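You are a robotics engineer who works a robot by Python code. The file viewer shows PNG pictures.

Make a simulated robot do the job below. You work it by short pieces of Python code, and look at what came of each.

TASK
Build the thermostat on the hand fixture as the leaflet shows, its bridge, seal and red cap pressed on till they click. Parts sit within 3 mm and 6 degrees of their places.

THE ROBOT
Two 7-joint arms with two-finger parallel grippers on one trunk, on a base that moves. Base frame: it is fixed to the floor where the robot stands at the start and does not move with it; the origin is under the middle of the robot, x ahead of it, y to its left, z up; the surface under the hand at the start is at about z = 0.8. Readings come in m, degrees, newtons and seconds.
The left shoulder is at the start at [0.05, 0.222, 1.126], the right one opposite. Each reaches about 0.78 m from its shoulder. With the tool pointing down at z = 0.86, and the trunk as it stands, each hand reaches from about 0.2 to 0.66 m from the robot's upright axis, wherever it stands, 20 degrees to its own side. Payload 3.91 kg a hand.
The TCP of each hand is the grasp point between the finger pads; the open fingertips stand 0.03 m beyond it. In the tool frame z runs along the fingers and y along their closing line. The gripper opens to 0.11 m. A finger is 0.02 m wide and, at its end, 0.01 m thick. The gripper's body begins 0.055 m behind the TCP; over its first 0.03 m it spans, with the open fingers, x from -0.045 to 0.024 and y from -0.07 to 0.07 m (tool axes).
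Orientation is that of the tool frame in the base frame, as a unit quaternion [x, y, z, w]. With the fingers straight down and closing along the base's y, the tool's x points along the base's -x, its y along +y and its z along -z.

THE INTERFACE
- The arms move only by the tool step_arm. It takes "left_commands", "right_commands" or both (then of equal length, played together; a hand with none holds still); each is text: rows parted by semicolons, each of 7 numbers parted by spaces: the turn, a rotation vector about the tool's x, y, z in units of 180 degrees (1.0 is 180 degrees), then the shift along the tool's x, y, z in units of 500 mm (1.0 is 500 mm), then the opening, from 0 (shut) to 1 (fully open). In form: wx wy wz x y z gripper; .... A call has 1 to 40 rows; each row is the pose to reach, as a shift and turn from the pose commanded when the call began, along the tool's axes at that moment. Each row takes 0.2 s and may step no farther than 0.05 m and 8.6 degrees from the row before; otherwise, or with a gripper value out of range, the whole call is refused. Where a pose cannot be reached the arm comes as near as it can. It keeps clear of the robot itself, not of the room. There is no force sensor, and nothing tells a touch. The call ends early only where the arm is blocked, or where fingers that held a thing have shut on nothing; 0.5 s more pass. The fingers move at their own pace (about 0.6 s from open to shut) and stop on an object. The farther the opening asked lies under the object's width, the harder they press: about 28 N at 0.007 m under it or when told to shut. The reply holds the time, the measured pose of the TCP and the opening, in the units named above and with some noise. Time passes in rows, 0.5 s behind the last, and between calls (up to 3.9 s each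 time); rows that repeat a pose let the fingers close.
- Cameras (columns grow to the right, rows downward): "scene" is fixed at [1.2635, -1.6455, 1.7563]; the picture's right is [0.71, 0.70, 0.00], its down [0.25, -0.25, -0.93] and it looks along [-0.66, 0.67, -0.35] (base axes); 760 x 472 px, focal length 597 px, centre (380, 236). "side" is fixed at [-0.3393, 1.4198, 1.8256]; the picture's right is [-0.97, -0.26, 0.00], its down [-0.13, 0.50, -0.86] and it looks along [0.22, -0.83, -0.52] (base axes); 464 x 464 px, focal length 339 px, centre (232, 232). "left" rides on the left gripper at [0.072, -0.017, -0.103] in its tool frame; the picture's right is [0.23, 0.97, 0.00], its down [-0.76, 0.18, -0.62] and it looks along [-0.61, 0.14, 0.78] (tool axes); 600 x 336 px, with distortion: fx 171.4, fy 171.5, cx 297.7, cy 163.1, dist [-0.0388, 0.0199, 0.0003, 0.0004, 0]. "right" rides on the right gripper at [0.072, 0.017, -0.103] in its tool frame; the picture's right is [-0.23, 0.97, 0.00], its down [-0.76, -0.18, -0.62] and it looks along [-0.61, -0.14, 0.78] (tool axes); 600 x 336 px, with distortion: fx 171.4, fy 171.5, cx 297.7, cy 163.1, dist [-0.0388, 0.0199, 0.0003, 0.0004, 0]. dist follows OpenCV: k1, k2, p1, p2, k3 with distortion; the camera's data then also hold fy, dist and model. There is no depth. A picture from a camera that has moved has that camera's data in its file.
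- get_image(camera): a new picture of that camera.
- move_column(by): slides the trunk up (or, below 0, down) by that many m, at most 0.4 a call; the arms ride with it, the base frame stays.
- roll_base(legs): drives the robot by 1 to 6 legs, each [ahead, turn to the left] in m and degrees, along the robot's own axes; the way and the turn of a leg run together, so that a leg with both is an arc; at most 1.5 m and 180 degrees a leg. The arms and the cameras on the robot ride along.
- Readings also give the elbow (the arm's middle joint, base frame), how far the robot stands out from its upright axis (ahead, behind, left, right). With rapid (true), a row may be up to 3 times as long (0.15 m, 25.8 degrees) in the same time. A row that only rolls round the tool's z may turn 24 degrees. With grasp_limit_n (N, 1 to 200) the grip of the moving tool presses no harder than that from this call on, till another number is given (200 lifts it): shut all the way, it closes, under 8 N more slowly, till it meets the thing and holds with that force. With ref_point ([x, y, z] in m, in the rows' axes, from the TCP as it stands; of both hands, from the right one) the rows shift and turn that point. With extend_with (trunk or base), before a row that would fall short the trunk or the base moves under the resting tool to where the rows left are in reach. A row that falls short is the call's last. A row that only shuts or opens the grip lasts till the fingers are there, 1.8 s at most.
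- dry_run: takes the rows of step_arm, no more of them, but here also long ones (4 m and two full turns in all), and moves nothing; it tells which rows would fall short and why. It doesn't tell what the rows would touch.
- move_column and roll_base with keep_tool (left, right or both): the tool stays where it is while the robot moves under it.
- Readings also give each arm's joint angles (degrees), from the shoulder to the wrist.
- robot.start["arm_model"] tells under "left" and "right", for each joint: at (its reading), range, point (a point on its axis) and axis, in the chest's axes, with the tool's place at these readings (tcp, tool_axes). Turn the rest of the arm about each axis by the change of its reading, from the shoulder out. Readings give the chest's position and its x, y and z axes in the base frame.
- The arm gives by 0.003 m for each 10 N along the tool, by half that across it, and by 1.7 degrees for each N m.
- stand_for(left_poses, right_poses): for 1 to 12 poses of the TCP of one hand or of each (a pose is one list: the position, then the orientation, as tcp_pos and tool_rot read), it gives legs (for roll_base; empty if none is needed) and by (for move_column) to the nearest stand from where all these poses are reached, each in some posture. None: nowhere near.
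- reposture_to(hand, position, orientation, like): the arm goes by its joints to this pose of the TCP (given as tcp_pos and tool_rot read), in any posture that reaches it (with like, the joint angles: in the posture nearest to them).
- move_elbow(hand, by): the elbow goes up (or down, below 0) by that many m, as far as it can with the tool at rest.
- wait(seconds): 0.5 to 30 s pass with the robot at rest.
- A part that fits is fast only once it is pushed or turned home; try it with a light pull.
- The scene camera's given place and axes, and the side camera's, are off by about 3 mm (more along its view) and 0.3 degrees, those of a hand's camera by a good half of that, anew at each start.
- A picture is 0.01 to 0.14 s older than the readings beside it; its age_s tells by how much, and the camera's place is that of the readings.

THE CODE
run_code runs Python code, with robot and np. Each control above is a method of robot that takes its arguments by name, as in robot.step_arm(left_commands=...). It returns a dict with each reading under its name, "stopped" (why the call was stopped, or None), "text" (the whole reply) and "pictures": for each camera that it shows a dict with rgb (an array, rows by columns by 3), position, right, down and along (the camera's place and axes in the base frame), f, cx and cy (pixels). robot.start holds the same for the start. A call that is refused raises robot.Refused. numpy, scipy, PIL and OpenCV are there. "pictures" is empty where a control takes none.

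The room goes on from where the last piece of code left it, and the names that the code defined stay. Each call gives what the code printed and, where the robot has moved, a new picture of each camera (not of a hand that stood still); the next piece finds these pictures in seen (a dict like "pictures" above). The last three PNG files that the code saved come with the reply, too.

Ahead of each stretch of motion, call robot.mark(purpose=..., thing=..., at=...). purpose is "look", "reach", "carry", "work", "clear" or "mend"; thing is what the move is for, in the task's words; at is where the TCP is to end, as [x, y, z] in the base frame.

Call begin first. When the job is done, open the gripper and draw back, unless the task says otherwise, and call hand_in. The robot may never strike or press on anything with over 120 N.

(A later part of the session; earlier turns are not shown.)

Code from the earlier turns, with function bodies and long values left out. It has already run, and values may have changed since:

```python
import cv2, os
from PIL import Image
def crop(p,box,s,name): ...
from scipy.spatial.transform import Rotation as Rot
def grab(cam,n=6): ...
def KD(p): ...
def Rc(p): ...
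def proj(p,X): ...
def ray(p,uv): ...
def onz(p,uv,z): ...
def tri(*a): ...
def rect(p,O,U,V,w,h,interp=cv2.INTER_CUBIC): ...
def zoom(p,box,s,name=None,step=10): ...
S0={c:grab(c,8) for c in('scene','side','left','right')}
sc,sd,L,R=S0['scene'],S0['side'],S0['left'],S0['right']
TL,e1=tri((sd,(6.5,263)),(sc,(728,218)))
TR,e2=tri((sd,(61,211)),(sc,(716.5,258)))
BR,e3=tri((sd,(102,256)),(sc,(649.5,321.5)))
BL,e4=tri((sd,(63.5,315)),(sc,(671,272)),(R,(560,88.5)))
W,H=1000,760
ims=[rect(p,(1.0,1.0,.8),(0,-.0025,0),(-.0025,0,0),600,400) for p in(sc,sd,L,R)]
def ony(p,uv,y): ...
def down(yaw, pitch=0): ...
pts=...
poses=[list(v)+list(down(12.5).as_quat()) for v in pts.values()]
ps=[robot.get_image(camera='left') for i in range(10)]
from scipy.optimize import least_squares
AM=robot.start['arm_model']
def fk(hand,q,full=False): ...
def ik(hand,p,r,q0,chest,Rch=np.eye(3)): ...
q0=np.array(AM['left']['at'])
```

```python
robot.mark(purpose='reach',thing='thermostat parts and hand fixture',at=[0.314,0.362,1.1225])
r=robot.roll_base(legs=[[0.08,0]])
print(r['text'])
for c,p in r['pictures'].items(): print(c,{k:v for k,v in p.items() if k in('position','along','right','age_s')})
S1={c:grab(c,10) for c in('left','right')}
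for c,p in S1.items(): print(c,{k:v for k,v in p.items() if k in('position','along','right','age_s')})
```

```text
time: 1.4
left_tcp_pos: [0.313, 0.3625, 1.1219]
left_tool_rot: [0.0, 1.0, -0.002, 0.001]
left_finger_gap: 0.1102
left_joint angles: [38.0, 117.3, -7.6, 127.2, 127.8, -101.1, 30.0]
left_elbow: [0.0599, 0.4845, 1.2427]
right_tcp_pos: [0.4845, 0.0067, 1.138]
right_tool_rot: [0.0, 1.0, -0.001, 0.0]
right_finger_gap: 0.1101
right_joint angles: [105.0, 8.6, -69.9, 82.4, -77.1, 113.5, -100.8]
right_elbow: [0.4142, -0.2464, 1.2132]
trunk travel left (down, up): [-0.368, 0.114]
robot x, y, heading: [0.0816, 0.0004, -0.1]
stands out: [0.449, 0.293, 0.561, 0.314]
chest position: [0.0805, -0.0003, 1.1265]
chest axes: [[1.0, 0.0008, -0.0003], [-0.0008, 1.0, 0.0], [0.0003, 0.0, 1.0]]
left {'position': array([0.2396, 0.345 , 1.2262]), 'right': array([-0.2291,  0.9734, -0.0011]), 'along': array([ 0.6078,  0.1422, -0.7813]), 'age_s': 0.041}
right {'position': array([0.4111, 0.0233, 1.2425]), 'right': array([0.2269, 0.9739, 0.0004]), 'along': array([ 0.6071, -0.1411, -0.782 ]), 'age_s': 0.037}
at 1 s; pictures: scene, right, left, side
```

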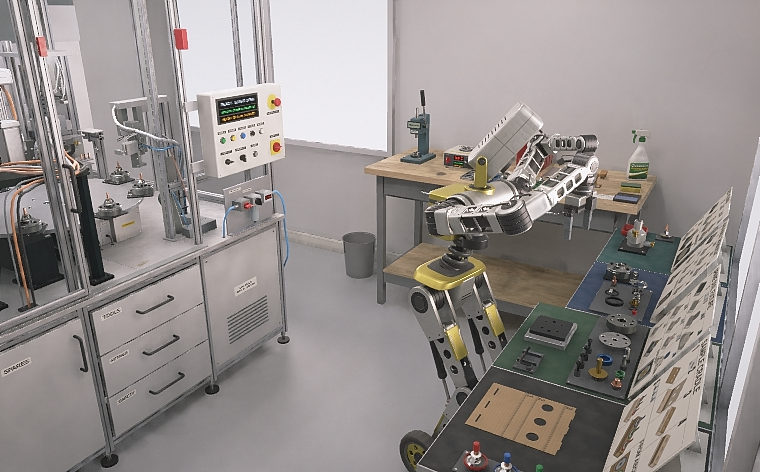

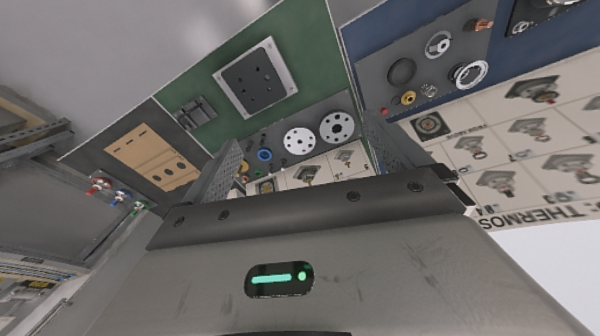

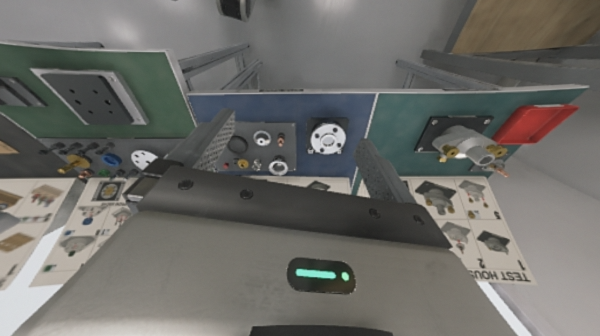

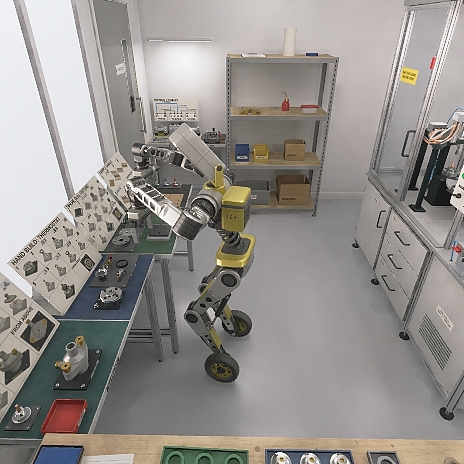

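```python
TH=12.5
U=np.array([np.cos(np.radians(TH)),np.sin(np.radians(TH)),0]);V=np.array([-U[1],U[0],0]);Z=np.array([0,0,1.])
def uvz(u,v,z): return U*u+V*v+Z*z
def touv(p): p=np.asarray(p);return np.stack([p@U,p@V,p@Z],-1)
CMD={'left':[np.array([0.3136,0.362,1.1222]),Rot.from_quat([0,1,-0.0015,0.001]),1.0],
     'right':[np.array([0.4845,0.0065,1.1382]),Rot.from_quat([0,1,-0.0005,0]),1.0]}
LOG=[]
def mkrows(hand,poses):
    p0,r0,g0=CMD[hand];rows=[]
    for p,r,g in poses:
        w=(r0.inv()*r).as_rotvec()/np.pi;t=r0.inv().apply(p-p0)/.5
        rows.append(' '.join('%.6f'%x for x in[*w,*t,min(1,max(0,g))]))
    return '; '.join(rows)
def path(hand,wps,v=0.03,w=7.0,ease=True,blend=0.0):
    """wps: list of (pos,rot,grip); returns evenly paced, eased poses"""
    P=[tuple(CMD[hand])]
    for p,r,g in wps: P.append((np.array(p,float),P[-1][1] if r is None else r,P[-1][2] if g is None else g))
    d=[max(np.linalg.norm(b[0]-a[0])/v,np.degrees((a[1].inv()*b[1]).magnitude())/w,1e-3) for a,b in zip(P,P[1:])]
    c=np.r_[0,np.cumsum(d)];T=c[-1]
    n=int(np.ceil(T+(1.0 if ease else 0)-1e-6))
    wt=np.ones(n)
    if ease and n>=3: wt[0]=wt[-1]=.5
    s=np.cumsum(wt)/wt.sum()*T
    def at(x):
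        x=min(max(x,0),T);i=min(np.searchsorted(c,x,'right')-1,len(d)-1);f=(x-c[i])/d[i];a,b=P[i],P[i+1]
        return (a[0]+f*(b[0]-a[0]),a[1]*Rot.from_rotvec(f*(a[1].inv()*b[1]).as_rotvec()),a[2]+f*(b[2]-a[2]))
    out=[]
    for x in s:
        o=at(x);h=min(blend,x,T-x)
        if h>1e-6: o=(np.mean([at(x+k*h)[0] for k in np.linspace(-1,1,9)],0),o[1],o[2])
        out.append(o)
    return out
def play(hand,poses,quiet=False,**kw):
    r=robot.step_arm(**{hand+'_commands':mkrows(hand,poses)},**kw)
    CMD[hand]=list(poses[-1])
    mp=np.array(r[hand+'_tcp_pos']);mr=Rot.from_quat(r[hand+'_tool_rot'])
    fp,fr=fk(hand,r[hand+'_joint angles'])
    LOG.append(dict(hand=hand,cmd=list(CMD[hand]),r={k:v for k,v in r.items() if k!='pictures'},pics=r['pictures']))
    print('t',r['time'],'cmd uvz',touv(CMD[hand][0]),'err mm',(touv(mp-CMD[hand][0])*1000).round(1),'fk err',(touv(fp+CH-CMD[hand][0])*1000).round(1),'rot err',np.degrees((mr*CMD[hand][1].inv()).as_rotvec()).round(2),'gap',r[hand+'_finger_gap'],'q',r[hand+'_joint angles'],'chest',r['chest position'],'STOP' if r['stopped'] else '',r['stopped'] or '')
    if r['stopped']: print(r['text'])
    return r
CH=np.array([0.0802,0,1.1264])
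def dry(hand,poses): return robot.dry_run(**{hand+'_commands':mkrows(hand,poses)})['text']
V_=[]
def view(hand='left',n=16):
    p=grab(hand,n);p['cmd']=list(CMD[hand]);p['read']=LOG[-1]['r'];V_.append(p);return p
tgt=uvz(.555,.31,.935)
ps=path('left',[(tgt,down(TH),1.0)],v=.035)
print(len(ps),dry('left',ps))
robot.mark(purpose='reach',thing='frame',at=list(tgt))
r=play('left',ps)
A1=view()
print(A1['position'],CMD['left'][1].inv().apply(A1['position']-CMD['left'][0]))
zoom(A1,(130,30,480,210),4,'a.png',20)
```

```text
9 every row is in reach
t 3.6 cmd uvz [0.555 0.31  0.935] err mm [-0.7  0.8 -2.1] fk err [ 0.6 -0.4 -1.4] rot err [-0.01  0.11 -0.1 ] gap 0.1102 q [-31.9, 114.4, 15.4, 102.0, 107.7, -68.3, 30.8] chest [0.0807, -0.0003, 1.1265]  
[0.4076 0.3896 1.0378] [ 0.0727 -0.0179 -0.1028]
at 4 s; pictures: scene, left, side, a.png
```

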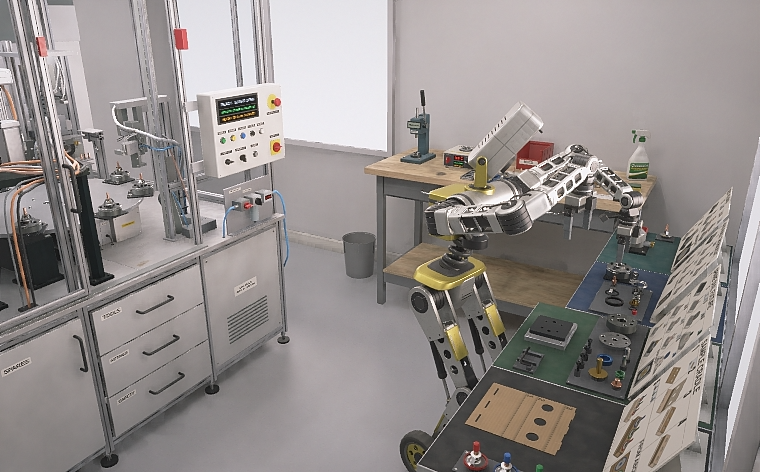

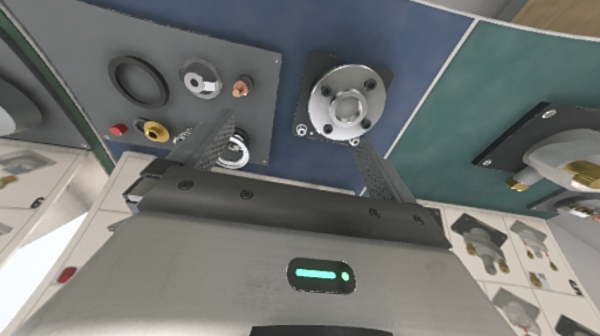

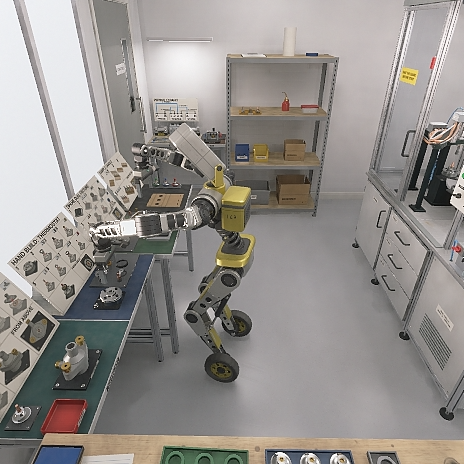

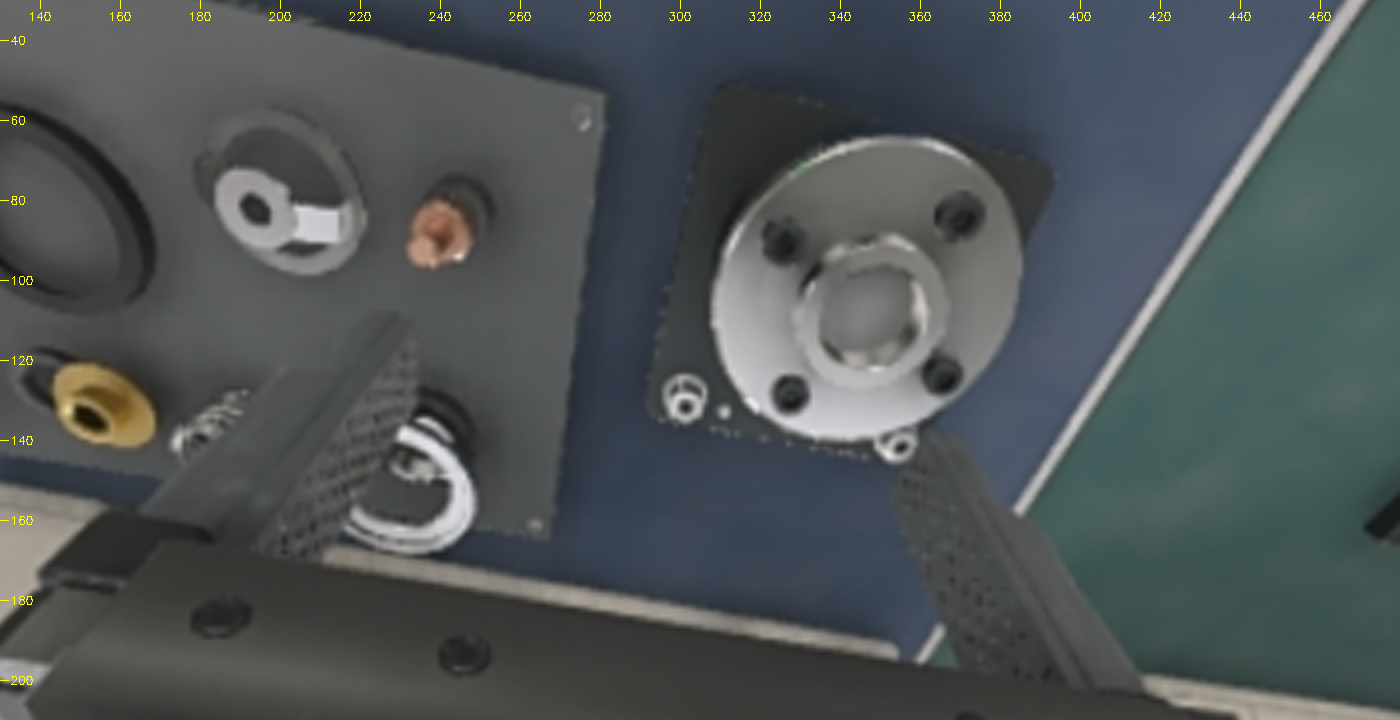

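```python
def top(p,uc,vc,z,half=.05,res=.0001,grid=.01,hv=None):
    hv=hv or half
    h=int(round(2*half/res));w=int(round(2*hv/res))
    im=rect(p,uvz(uc+half,vc+hv,z),-V*res,-U*res,w,h)
    if grid:
        for u in np.arange(np.ceil((uc-half)/grid)*grid,uc+half,grid):
            y=int(round((uc+half-u)/res));cv2.line(im,(0,y),(10,y),(255,255,0),1);cv2.putText(im,'%d'%round(u*1000),(12,y+4),0,.38,(255,255,0),1)
        for v in np.arange(np.ceil((vc-hv)/grid)*grid,vc+hv,grid):
            x=int(round((vc+hv-v)/res));cv2.line(im,(x,0),(x,10),(255,255,0),1);cv2.putText(im,'%d'%round(v*1000),(x-12,22),0,.38,(255,255,0),1)
    return im
def sv(im,n): Image.fromarray(im).save(n)
sv(top(A1,.541,.365,.84,.07,.00015),'a.png')
sv(top(A1,.6,.16,.81,.1,.0002,.02,.14),'b.png')
sv(rect(S1['right'],TL,(TR-TL)/1200,(BL-TL)/840,1200,860),'c.png')
```

```text
at 4 s; pictures: a.png, b.png, c.png
```

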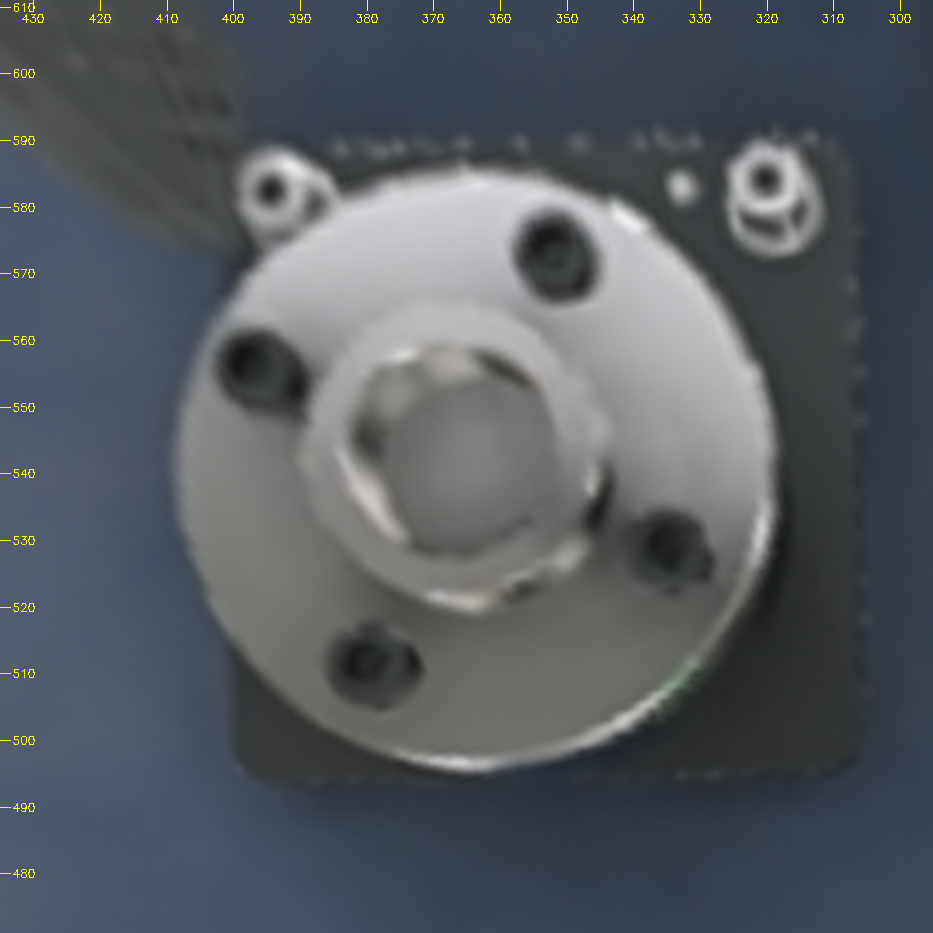

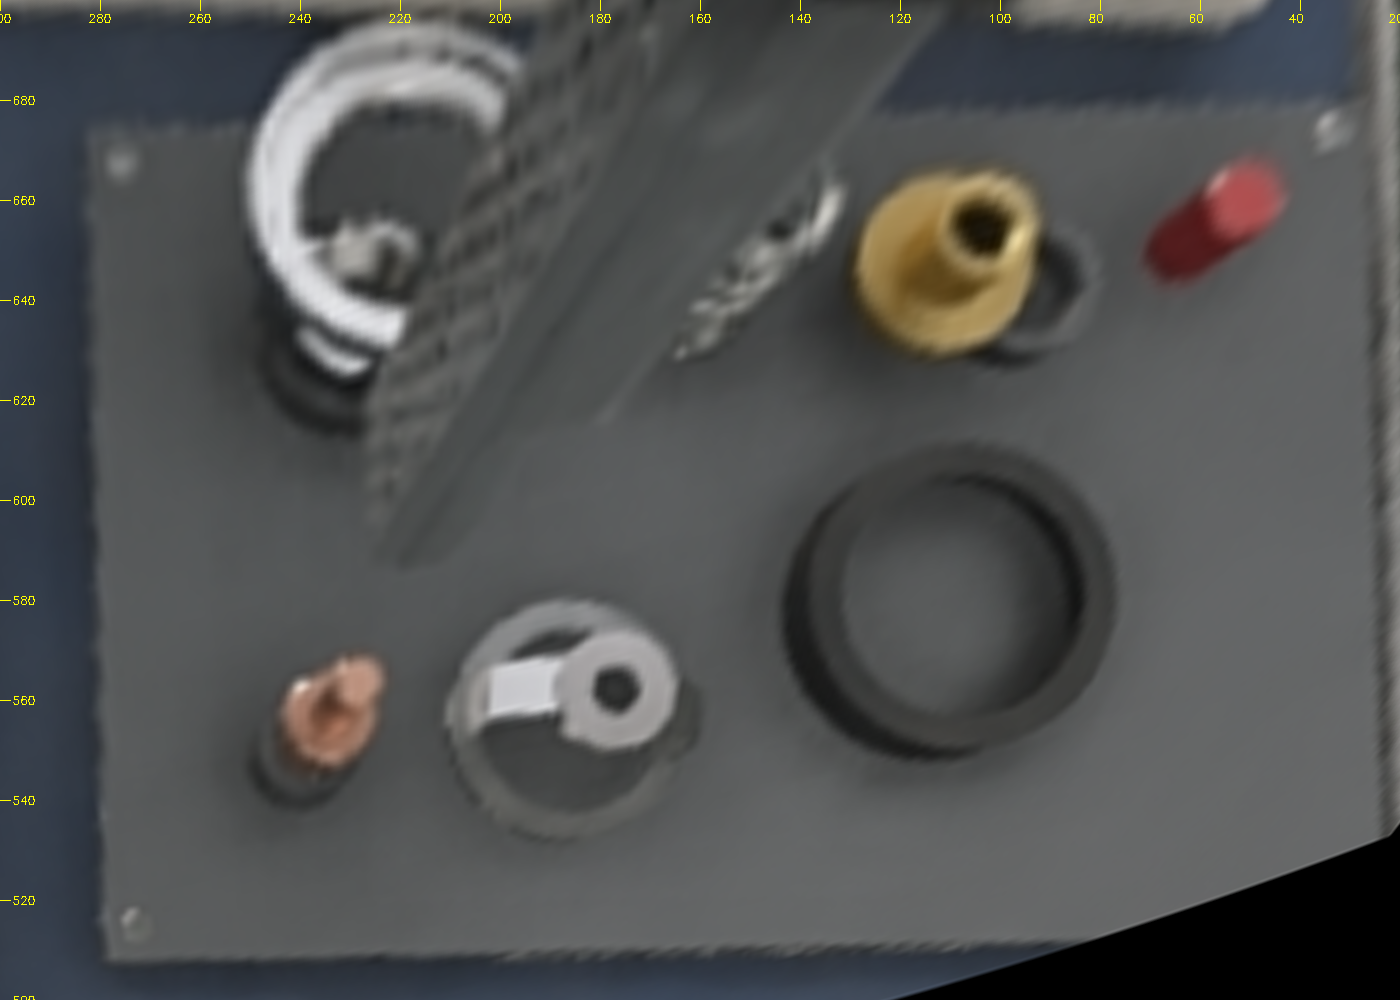

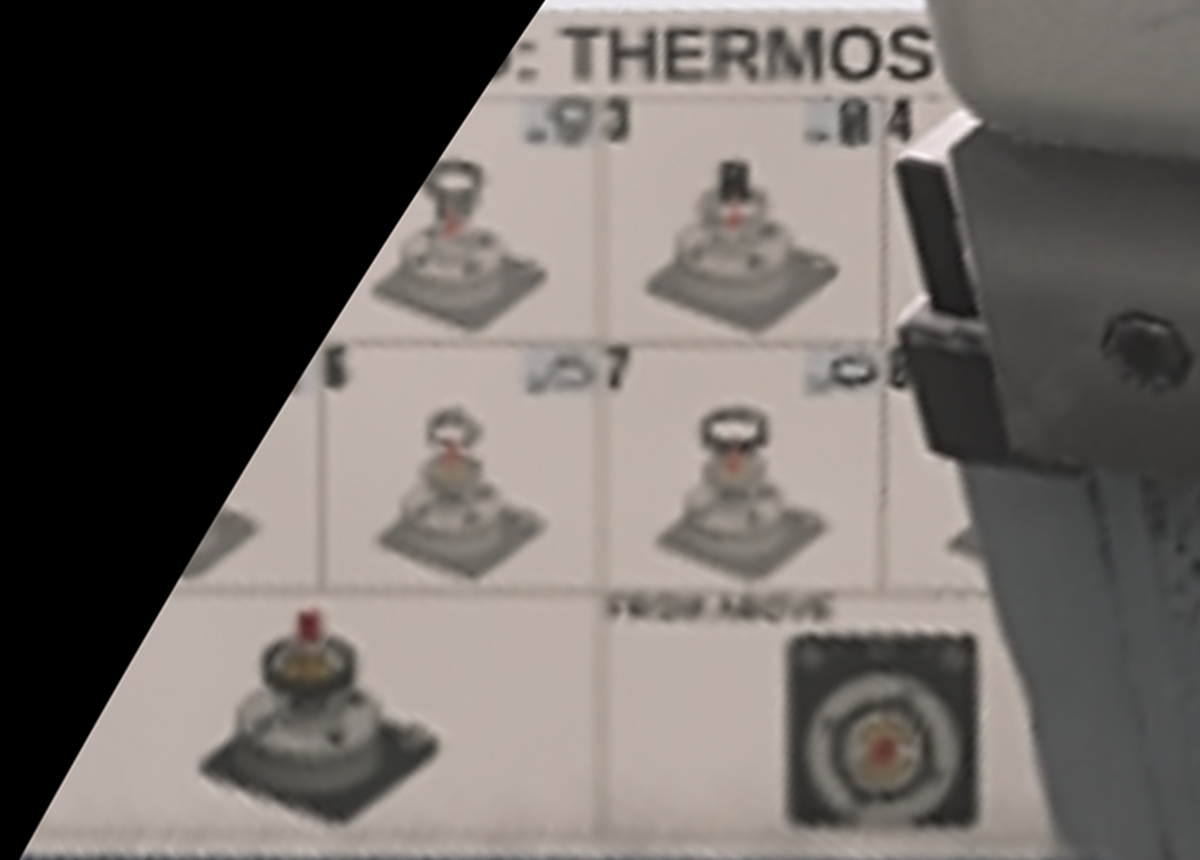

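```python
def look(p,X,half=.04,n=500,up=Z):
    """virtual pinhole view from camera p aimed at X, world-up upright"""
    d=X-p['position'];d/=np.linalg.norm(d)
    rt=np.cross(d,up);rt/=np.linalg.norm(rt);dn=np.cross(d,rt)
    s=2*half/n
    return rect(p,X-rt*half-dn*half,rt*s,dn*s,n,n)
sc=grab('scene',16);sd=grab('side',16);R1=grab('right',24)
X=uvz(.64,.115,.82)
sv(np.vstack([np.hstack([look(sc,X,.07,600),look(S0['side'],X,.07,600)]),np.hstack([look(R1,X,.07,600),look(A1,X,.07,600)])]),'a.png')
X=uvz(.634,.232,.83)
sv(np.vstack([np.hstack([look(sc,X,.05),look(S0['side'],X,.05),look(S0['right'],X,.05)]),np.hstack([look(R1,X,.05),look(A1,X,.05),look(S1['left'],X,.05)])]),'b.png')
```

```text
at 4 s; pictures: a.png, b.png
```

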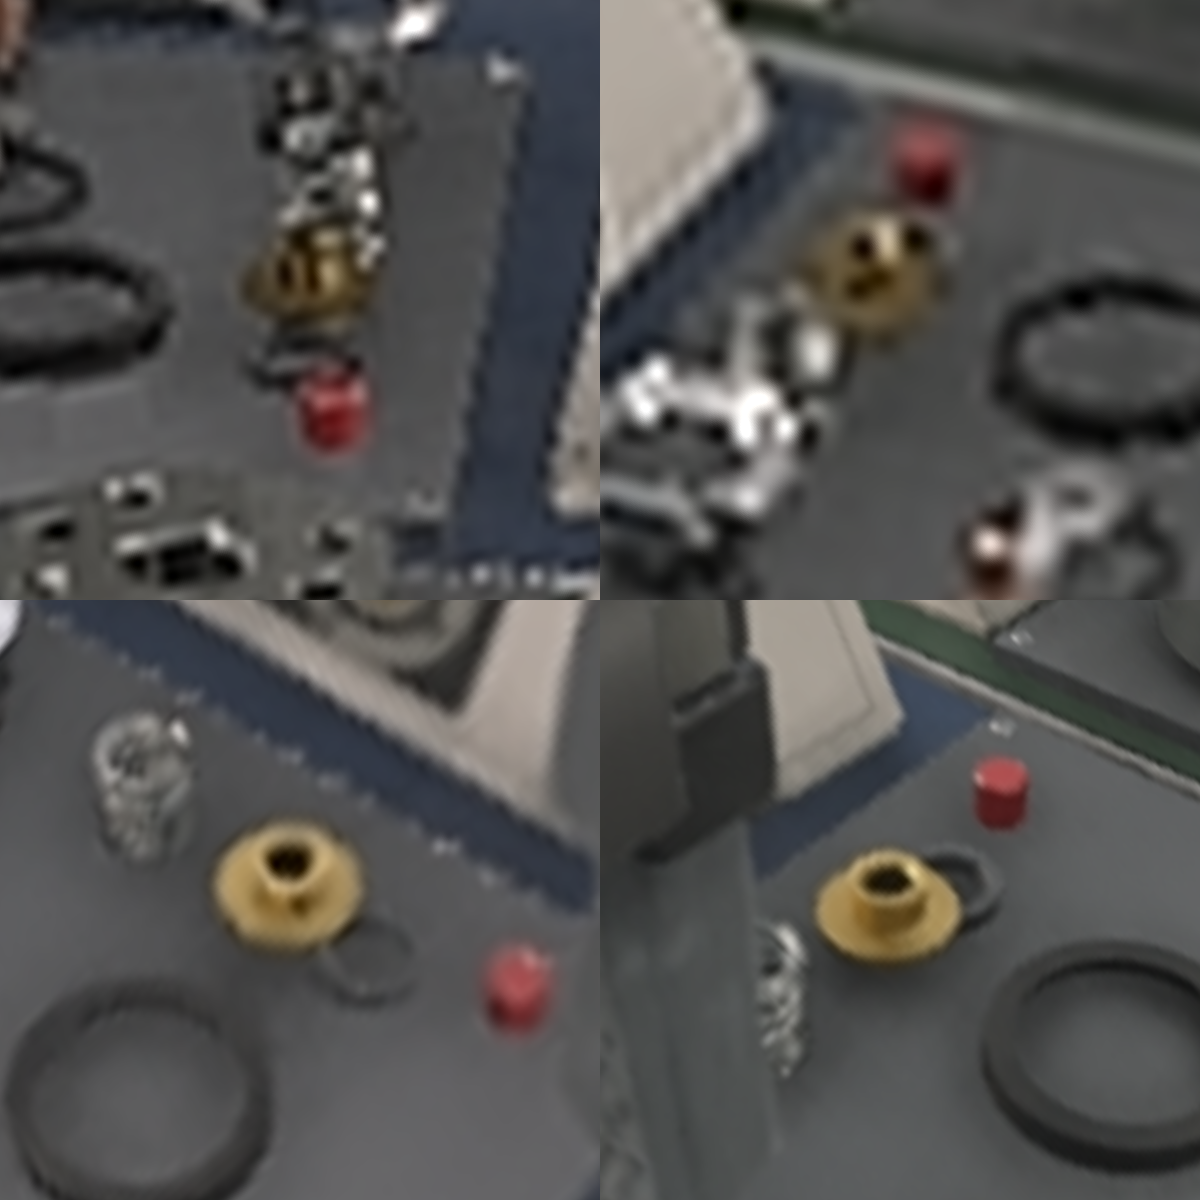

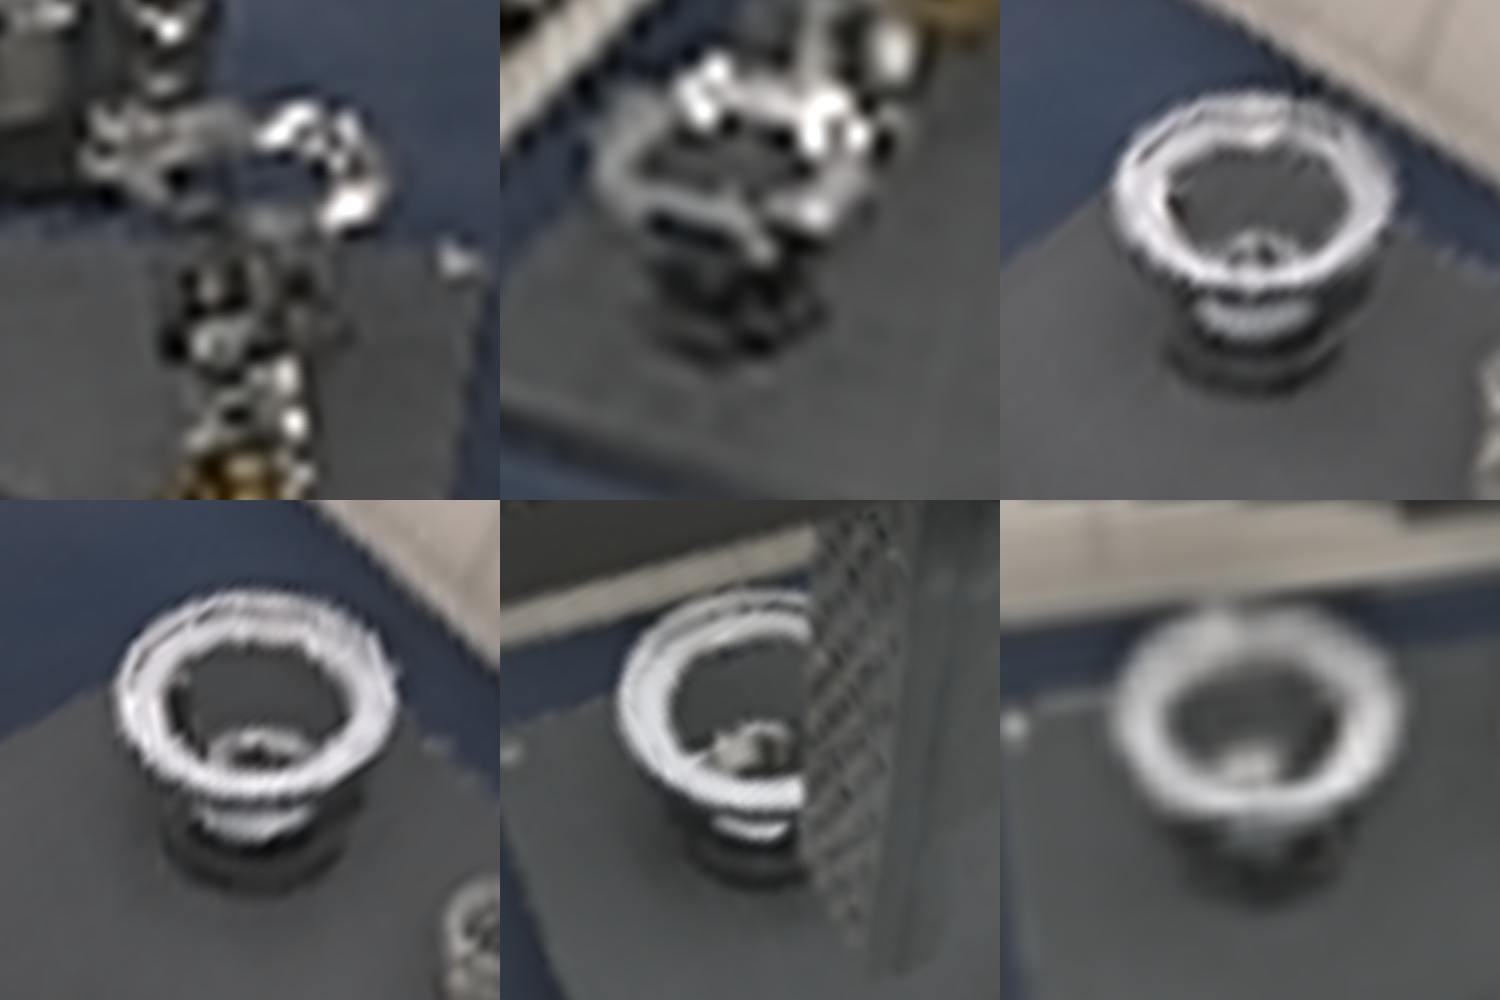

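```python
CT={'left':np.array([.072,-.017,-.103]),'right':np.array([.072,.017,-.103])}
CR={h:(Rot.from_quat([0,1,0,0]).inv().as_matrix()@Rc(S0[h]).T) for h in('left','right')}  # columns: right, down, along in tool
def camat(hand,p,r,rgb=None):
    M=r.as_matrix()@CR[hand]
    return dict(position=p+r.apply(CT[hand]),right=M[:,0],down=M[:,1],along=M[:,2],f=171.4,fy=171.5,cx=297.7,cy=163.1,dist=S0[hand]['dist'],rgb=rgb)
def leaf(x,y): return TL+(TR-TL)*x+(BL-TL)*y
nrm=np.cross(BL-TL,TR-TL);nrm/=np.linalg.norm(nrm);print(nrm,touv(TL),touv(BL),touv(BR))
for tp,pt in(((.705,.235,.945),40),((.70,.235,.93),35)):
    r_=down(TH,pt);p_=uvz(*tp);c=camat('left',p_,r_)
    print(touv(c['position']),'tip clearance',(p_+r_.apply([-.01,0,.03])-BR)@nrm,(p_+r_.apply([-.045,0,-.055])-BR)@nrm)
    for k,xy in dict(above=(.735,.87),final=(.26,.8),s2=(.38,.23),s6=(.38,.52)).items(): print('  ',k,proj(c,leaf(*xy)).round(0),((leaf(*xy)-c['position'])@c['along']).round(3))
    print(ik('left',p_,r_,np.array(LOG[-1]['r']['left_joint angles']),CH))
```

```text
[-0.8433 -0.1828  0.5055] [0.8609 0.4653 1.0686] [0.7108 0.4667 0.8124] [0.7095 0.0404 0.8079]
[0.5836 0.218  0.9776] tip clearance 0.042329942741668125 0.1106239430330244
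   above [225.  42.] 0.158
   final [405. 113.] 0.195
   s2 [324. 227.] 0.239
   s6 [342. 171.] 0.213
(array([-53.6298, 124.1317,  32.6908,  98.6931,  64.8346, -38.5637,
        69.4318]), np.float64(0.004363971122491573))
[0.5819 0.218  0.9731] tip clearance 0.03924008413517135 0.10191161950752822
   above [224.  67.] 0.167
   final [398. 132.] 0.201
   s2 [322. 247.] 0.232
   s6 [339. 189.] 0.212
(array([-53.5569, 127.2166,  29.6638,  96.3363,  74.05  , -37.1707,
        64.1848]), np.float64(0.003746804497217523))
at 4 s; pictures: none, as the robot has not moved
```

```python
mask=np.zeros((336,600),np.uint8)
cv2.fillPoly(mask,[np.array([(5,336),(60,275),(125,208),(120,190),(140,160),(165,155),(225,106),(237,108),(236,130),(213,168),(362,194),(352,150),(356,135),(367,138),(418,200),(440,205),(455,247),(535,336)])],1)
mask=cv2.dilate(mask,np.ones((7,7),np.uint8))
HP=np.array([[x,y,.03] for x in(-.01,.01) for y in(-.066,.066)]+[[x,y,z] for x in(-.05,.03) for y in(-.08,.08) for z in(-.05,-.12)]+[[x,y,z] for x in(.05,.095) for y in(-.045,.045) for z in(-.09,-.15)]+[[x,y,z] for x in(-.06,.06) for y in(-.06,.06) for z in(-.15,-.24)])
T_=dict(above=(.735,.87),final=(.26,.79),s2=(.38,.23),s6=(.38,.51))
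ex=(TR-TL)/np.linalg.norm(TR-TL);ey=(BL-TL)/np.linalg.norm(BL-TL)
def evalpose(p,r,keys):
    W=p+r.apply(HP)
    if ((W-BR)@nrm).min()<.03 or W[:,2].min()<.885: return None
    c=camat('left',p,r);out={}
    for k in keys:
        X=leaf(*T_[k]);Q=np.array([X+a*ex*.018+b*ey*.018 for a,b in((0,0),(1,0),(0,1),(-1,0),(0,-1))])
        if ((Q-c['position'])@c['along']).min()<.02: return None
        m=proj(c,Q)
        if (m<3).any() or (m[:,0]>596).any() or (m[:,1]>332).any() or mask[m[:,1].astype(int),m[:,0].astype(int)].any(): return None
        J=np.array([m[1]-m[3],m[2]-m[4]])/36;out[k]=np.linalg.svd(J)[1]
    return out
rng=np.random.default_rng(0)
for keys in(['s2','s6','above','final'],['s2','s6','above'],['s2','s6'],['above']):
    best=[]
    for i in range(25000):
        x=rng.uniform([.55,.18,.915,-60,0],[.78,.45,1.05,100,35])
        o=evalpose(uvz(*x[:3]),down(TH+x[3],x[4]),keys)
        if o: best.append((min(np.sqrt(v.prod()) for v in o.values()),x,o))
    best.sort(key=lambda t:-t[0]);print(keys)
    for b in best[:5]: print('  ',round(b[0],2),b[1].round(3),{k:v.round(1) for k,v in b[2].items()})
```

```text
['s2', 's6', 'above', 'final']
   0.7 [  0.722   0.348   1.041 -19.726  31.295] {'s2': array([0.7, 0.7]), 's6': array([0.8, 0.7]), 'above': array([0.8, 0.6]), 'final': array([0.9, 0.8])}
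   0.67 [  0.727   0.335   1.045 -23.507  30.723] {'s2': array([0.7, 0.7]), 's6': array([0.8, 0.7]), 'above': array([0.8, 0.6]), 'final': array([1. , 0.8])}
   0.64 [  0.709   0.307   1.048 -26.661  33.151] {'s2': array([0.7, 0.7]), 's6': array([0.8, 0.7]), 'above': array([0.7, 0.5]), 'final': array([1. , 0.8])}
   0.63 [  0.697   0.183   0.983 -43.469  12.026] {'s2': array([1.9, 1.2]), 's6': array([1.4, 1. ]), 'above': array([0.7, 0.6]), 'final': array([1.8, 1. ])}
   0.62 [  0.661   0.199   0.96  -52.018  19.819] {'s2': array([2.2, 1.1]), 's6': array([1.6, 1.1]), 'above': array([0.7, 0.6]), 'final': array([2.6, 1.2])}
['s2', 's6', 'above']
   0.76 [  0.707   0.183   1.022 -32.726  29.714] {'s2': array([1.1, 0.9]), 's6': array([1.2, 0.9]), 'above': array([0.9, 0.7])}
   0.74 [  0.73    0.185   1.038 -37.807  26.956] {'s2': array([1.3, 1. ]), 's6': array([1.4, 1. ]), 'above': array([0.9, 0.6])}
   0.72 [  0.725   0.187   1.034 -49.899  29.449] {'s2': array([2. , 1.2]), 's6': array([2.2, 1.2]), 'above': array([0.9, 0.6])}
   0.71 [  0.709   0.208   1.04  -44.427  34.795] {'s2': array([1.3, 1. ]), 's6': array([1.5, 1. ]), 'above': array([0.9, 0.6])}
   0.71 [  0.708   0.202   1.047 -42.172  33.21 ] {'s2': array([1.2, 0.9]), 's6': array([1.4, 1. ]), 'above': array([0.9, 0.6])}
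['s2', 's6']
   1.78 [  0.712   0.196   1.028 -57.706  33.807] {'s2': array([2.4, 1.3]), 's6': array([2.7, 1.4])}
   1.75 [  0.696   0.185   1.048 -57.894  31.453] {'s2': array([2.4, 1.3]), 's6': array([2.6, 1.3])}
   1.72 [  0.685   0.203   0.983 -59.685  31.153] {'s2': array([2.7, 1.3]), 's6': array([2.2, 1.3])}
   1.71 [  0.679   0.205   0.964 -58.734  32.732] {'s2': array([2.7, 1.2]), 's6': array([2.2, 1.3])}
   1.62 [ 0.712  0.425  0.987 30.501 23.968] {'s2': array([2.4, 1.3]), 's6': array([2. , 1.3])}
['above']
   1.83 [ 0.553  0.262  0.92  50.763 34.253] {'above': array([2.8, 1.2])}
   1.78 [ 0.579  0.289  0.922 43.958 24.123] {'above': array([2.7, 1.2])}
   1.75 [ 0.583  0.23   0.916 60.268 30.229] {'above': array([2.4, 1.3])}
   1.73 [ 0.623  0.333  0.927 23.455 33.706] {'above': array([2.5, 1.2])}
   1.72 [ 0.586  0.268  0.923 50.817 20.431] {'above': array([2.5, 1.2])}
at 4 s; pictures: none, as the robot has not moved
```

```python
for x in([.675,.21,.96,-50,28],[.68,.2,.955,-50,30],[.675,.2,.95,-52,28],[.68,.215,.95,-55,30]):
    print(x,evalpose(uvz(*x[:3]),down(TH+x[3],x[4]),list(T_)))
    c=camat('left',uvz(*x[:3]),down(TH+x[3],x[4]));print(touv(c['position']),[proj(c,leaf(*t)).round(0) for t in T_.values()],proj(c,uvz(.634,.232,.84)))
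    print(ik('left',uvz(*x[:3]),down(TH+x[3],x[4]),np.array(LOG[-1]['r']['left_joint angles']),CH))
x=[.675,.2,.95,-52,28]
ps=path('left',[(uvz(*x[:3]),down(TH+x[3],x[4]),.72)],v=.035)
print(len(ps),dry('left',ps))
```

```text
[0.675, 0.21, 0.96, -50, 28] None
[0.59   0.2848 1.0171] [array([299., 106.]), array([531.,  33.]), array([474., 250.]), array([454., 161.])] [304.0632  -6.1484]
(array([-55.5002, 120.6119,  40.6836,  87.2861, 120.9902, -47.0561,
       -26.2326]), np.float64(0.003886933052164633))
[0.68, 0.2, 0.955, -50, 30] None
[0.5938 0.2763 1.0082] [array([302., 101.]), array([588.,  10.]), array([491., 257.]), array([472., 162.])] [311.7546 -27.6378]
(array([-57.6408, 121.0748,  41.9877,  87.2159, 121.2669, -44.2424,
       -26.2266]), np.float64(0.004075660058707048))
[0.675, 0.2, 0.95, -52, 28] None
[0.5927 0.2777 1.0071] [array([305., 109.]), array([587.,  15.]), array([507., 267.]), array([479., 167.])] [311.2443 -10.0378]
(array([-57.9863, 121.6296,  41.8781,  87.0006, 121.4708, -45.9813,
       -27.8681]), np.float64(0.004060387046720974))
[0.68, 0.215, 0.95, -55, 30] None
[0.6008 0.2985 1.0032] [array([298., 109.]), array([566.,   9.]), array([490., 264.]), array([464., 165.])] [289.2602  -4.6625]
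(array([-59.8408, 119.5506,  43.7323,  83.9013, 125.4258, -47.2517,
       -36.9891]), np.float64(0.004708516931814011))
10 every row is in reach
at 4 s; pictures: scene, side
```

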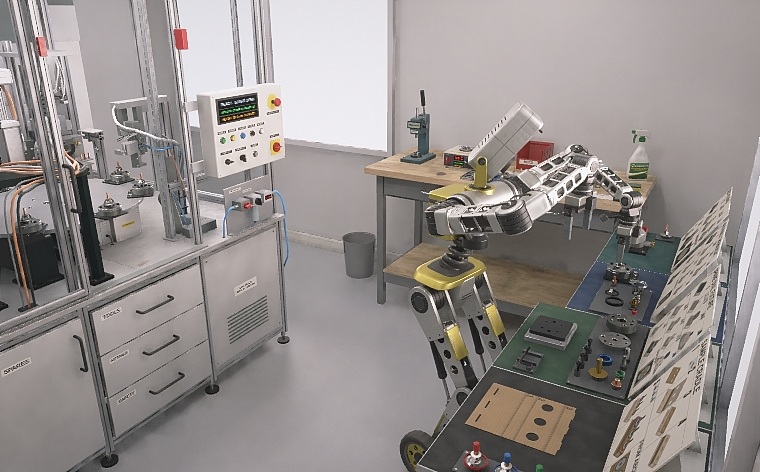

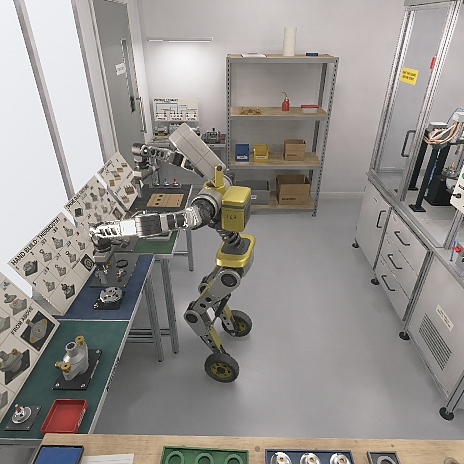

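```python
x=[.668,.197,.955,-52,21]
p_,r_=uvz(*x[:3]),down(TH+x[3],x[4])
print(evalpose(p_,r_,list(T_)),((p_+r_.apply(HP)-BR)@nrm).min())
ps=path('left',[(p_,r_,.75)],v=.035)
print(min(((p+r.apply(HP)-BR)@nrm).min() for p,r,g in ps))
robot.mark(purpose='look',thing='leaflet',at=list(p_))
r=play('left',ps)
A2=view(n=24)
sv(rect(A2,TL,(TR-TL)/1400,(BL-TL)/980,1400,1000),'a.png')
zoom(A2,(150,0,450,140),4.5,'b.png',20)
```

```text
None 0.042980587107615854
0.042980587107615854
t 5.8 cmd uvz [0.668 0.197 0.955] err mm [ 0.5  0.9 -0.3] fk err [1.1 0.2 0.9] rot err [0.17 0.01 0.18] gap 0.0844 q [-56.3, 125.7, 40.8, 85.9, 120.0, -52.3, -23.7] chest [0.0807, -0.0002, 1.1265]
at 6 s; pictures: scene, left, side, a.png, b.png
```

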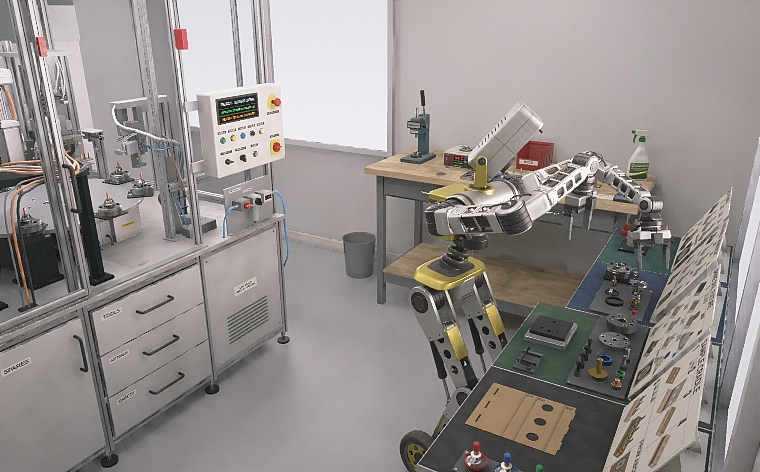

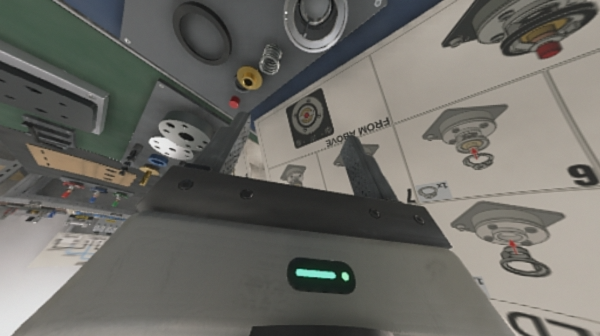

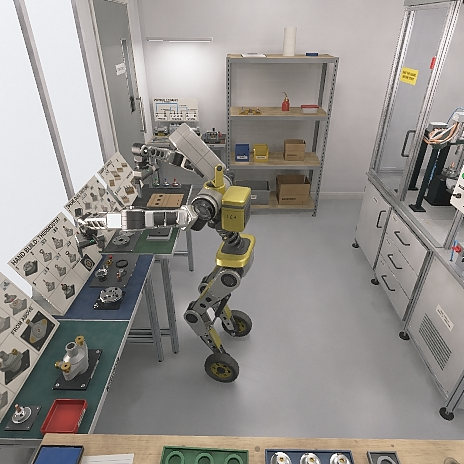

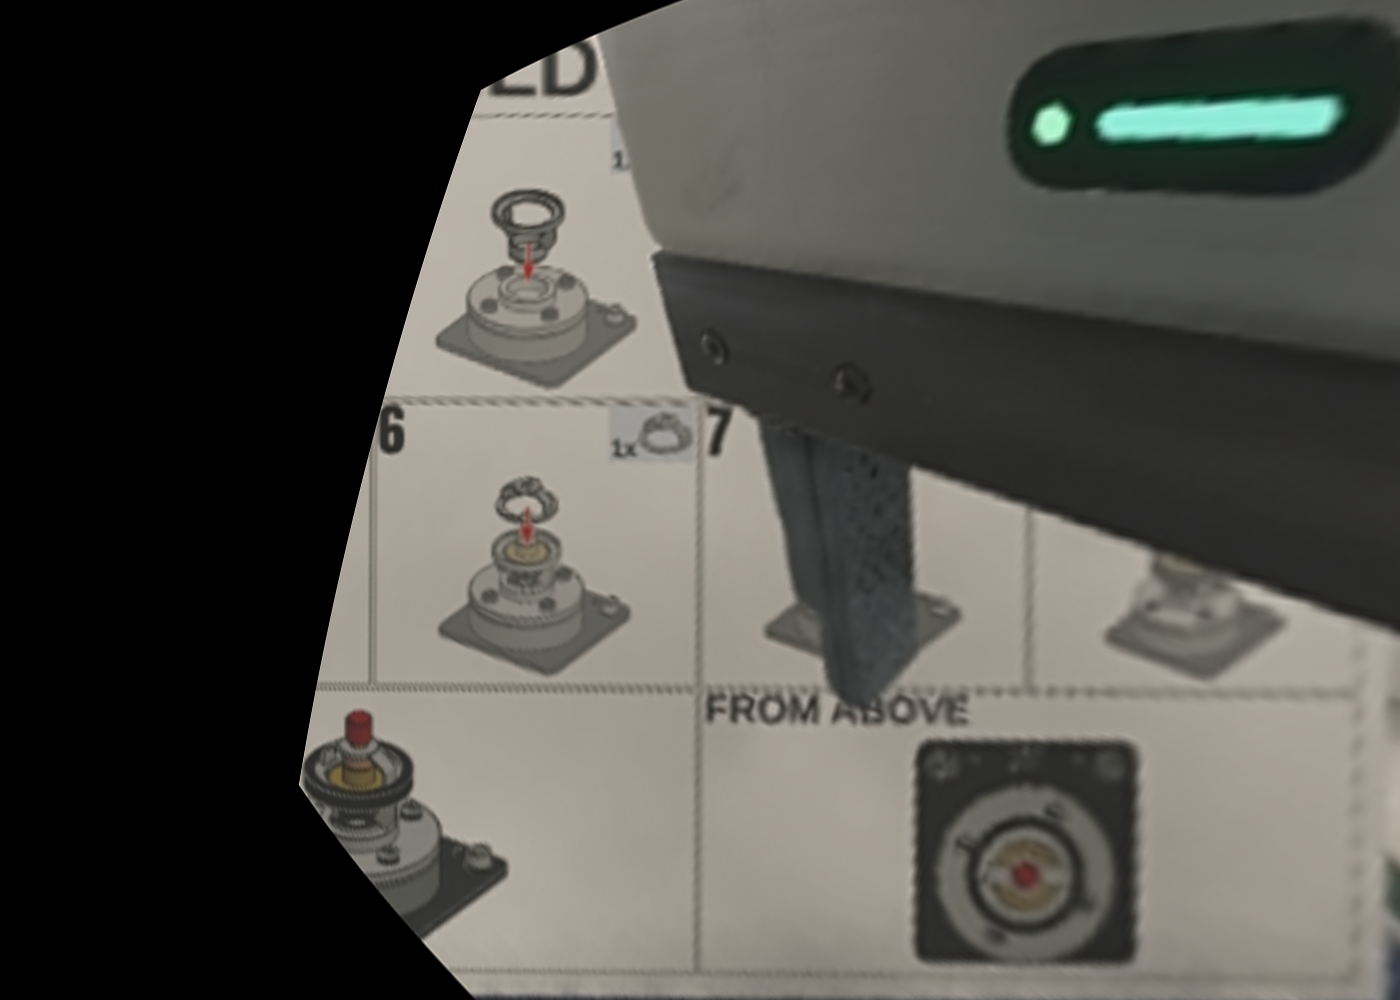

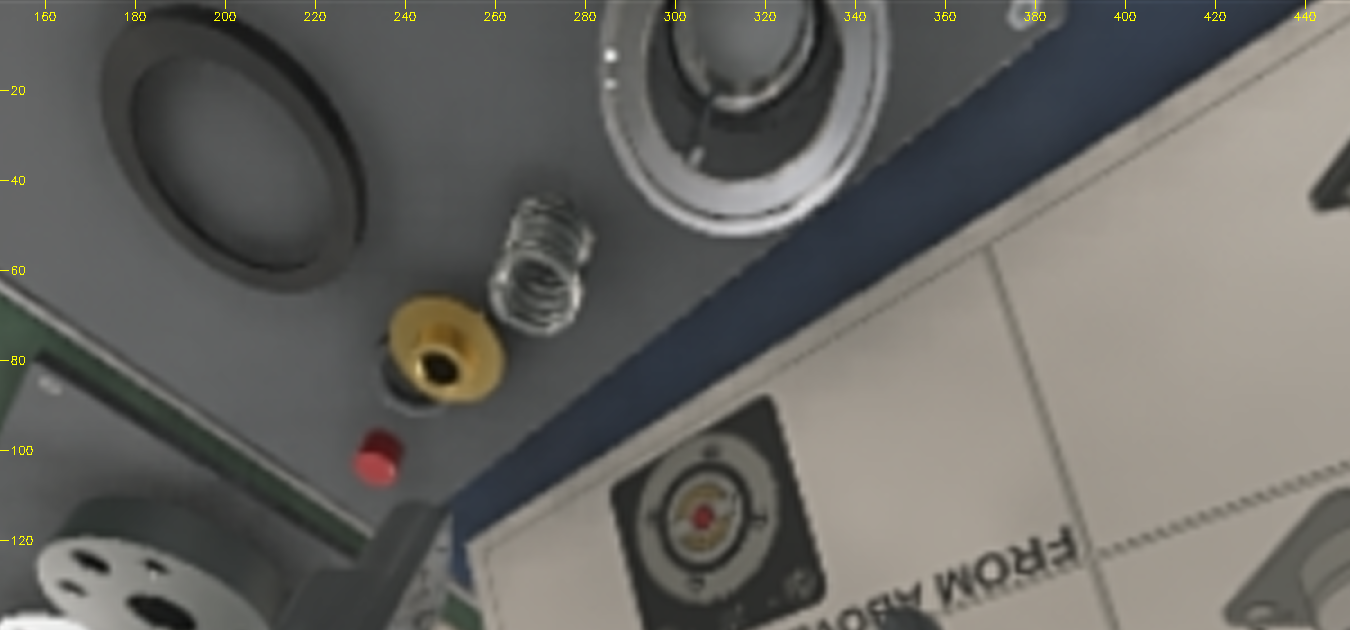

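```python
def lz(p,x,y,half=.035,n=700):
    X=leaf(x,y);s=2*half/n
    im=rect(p,X-ex*half-ey*half,ex*s,ey*s,n,n).astype(float)
    return np.clip(im*1.35,0,255).astype(np.uint8)
sv(np.hstack([lz(A2,530/1400,280/980),lz(A2,530/1400,570/980)]),'a.png')
sv(np.hstack([lz(A2,400/1400,810/980),lz(A2,1026/1400,860/980)]),'b.png')
```

```text
at 6 s; pictures: a.png, b.png
```

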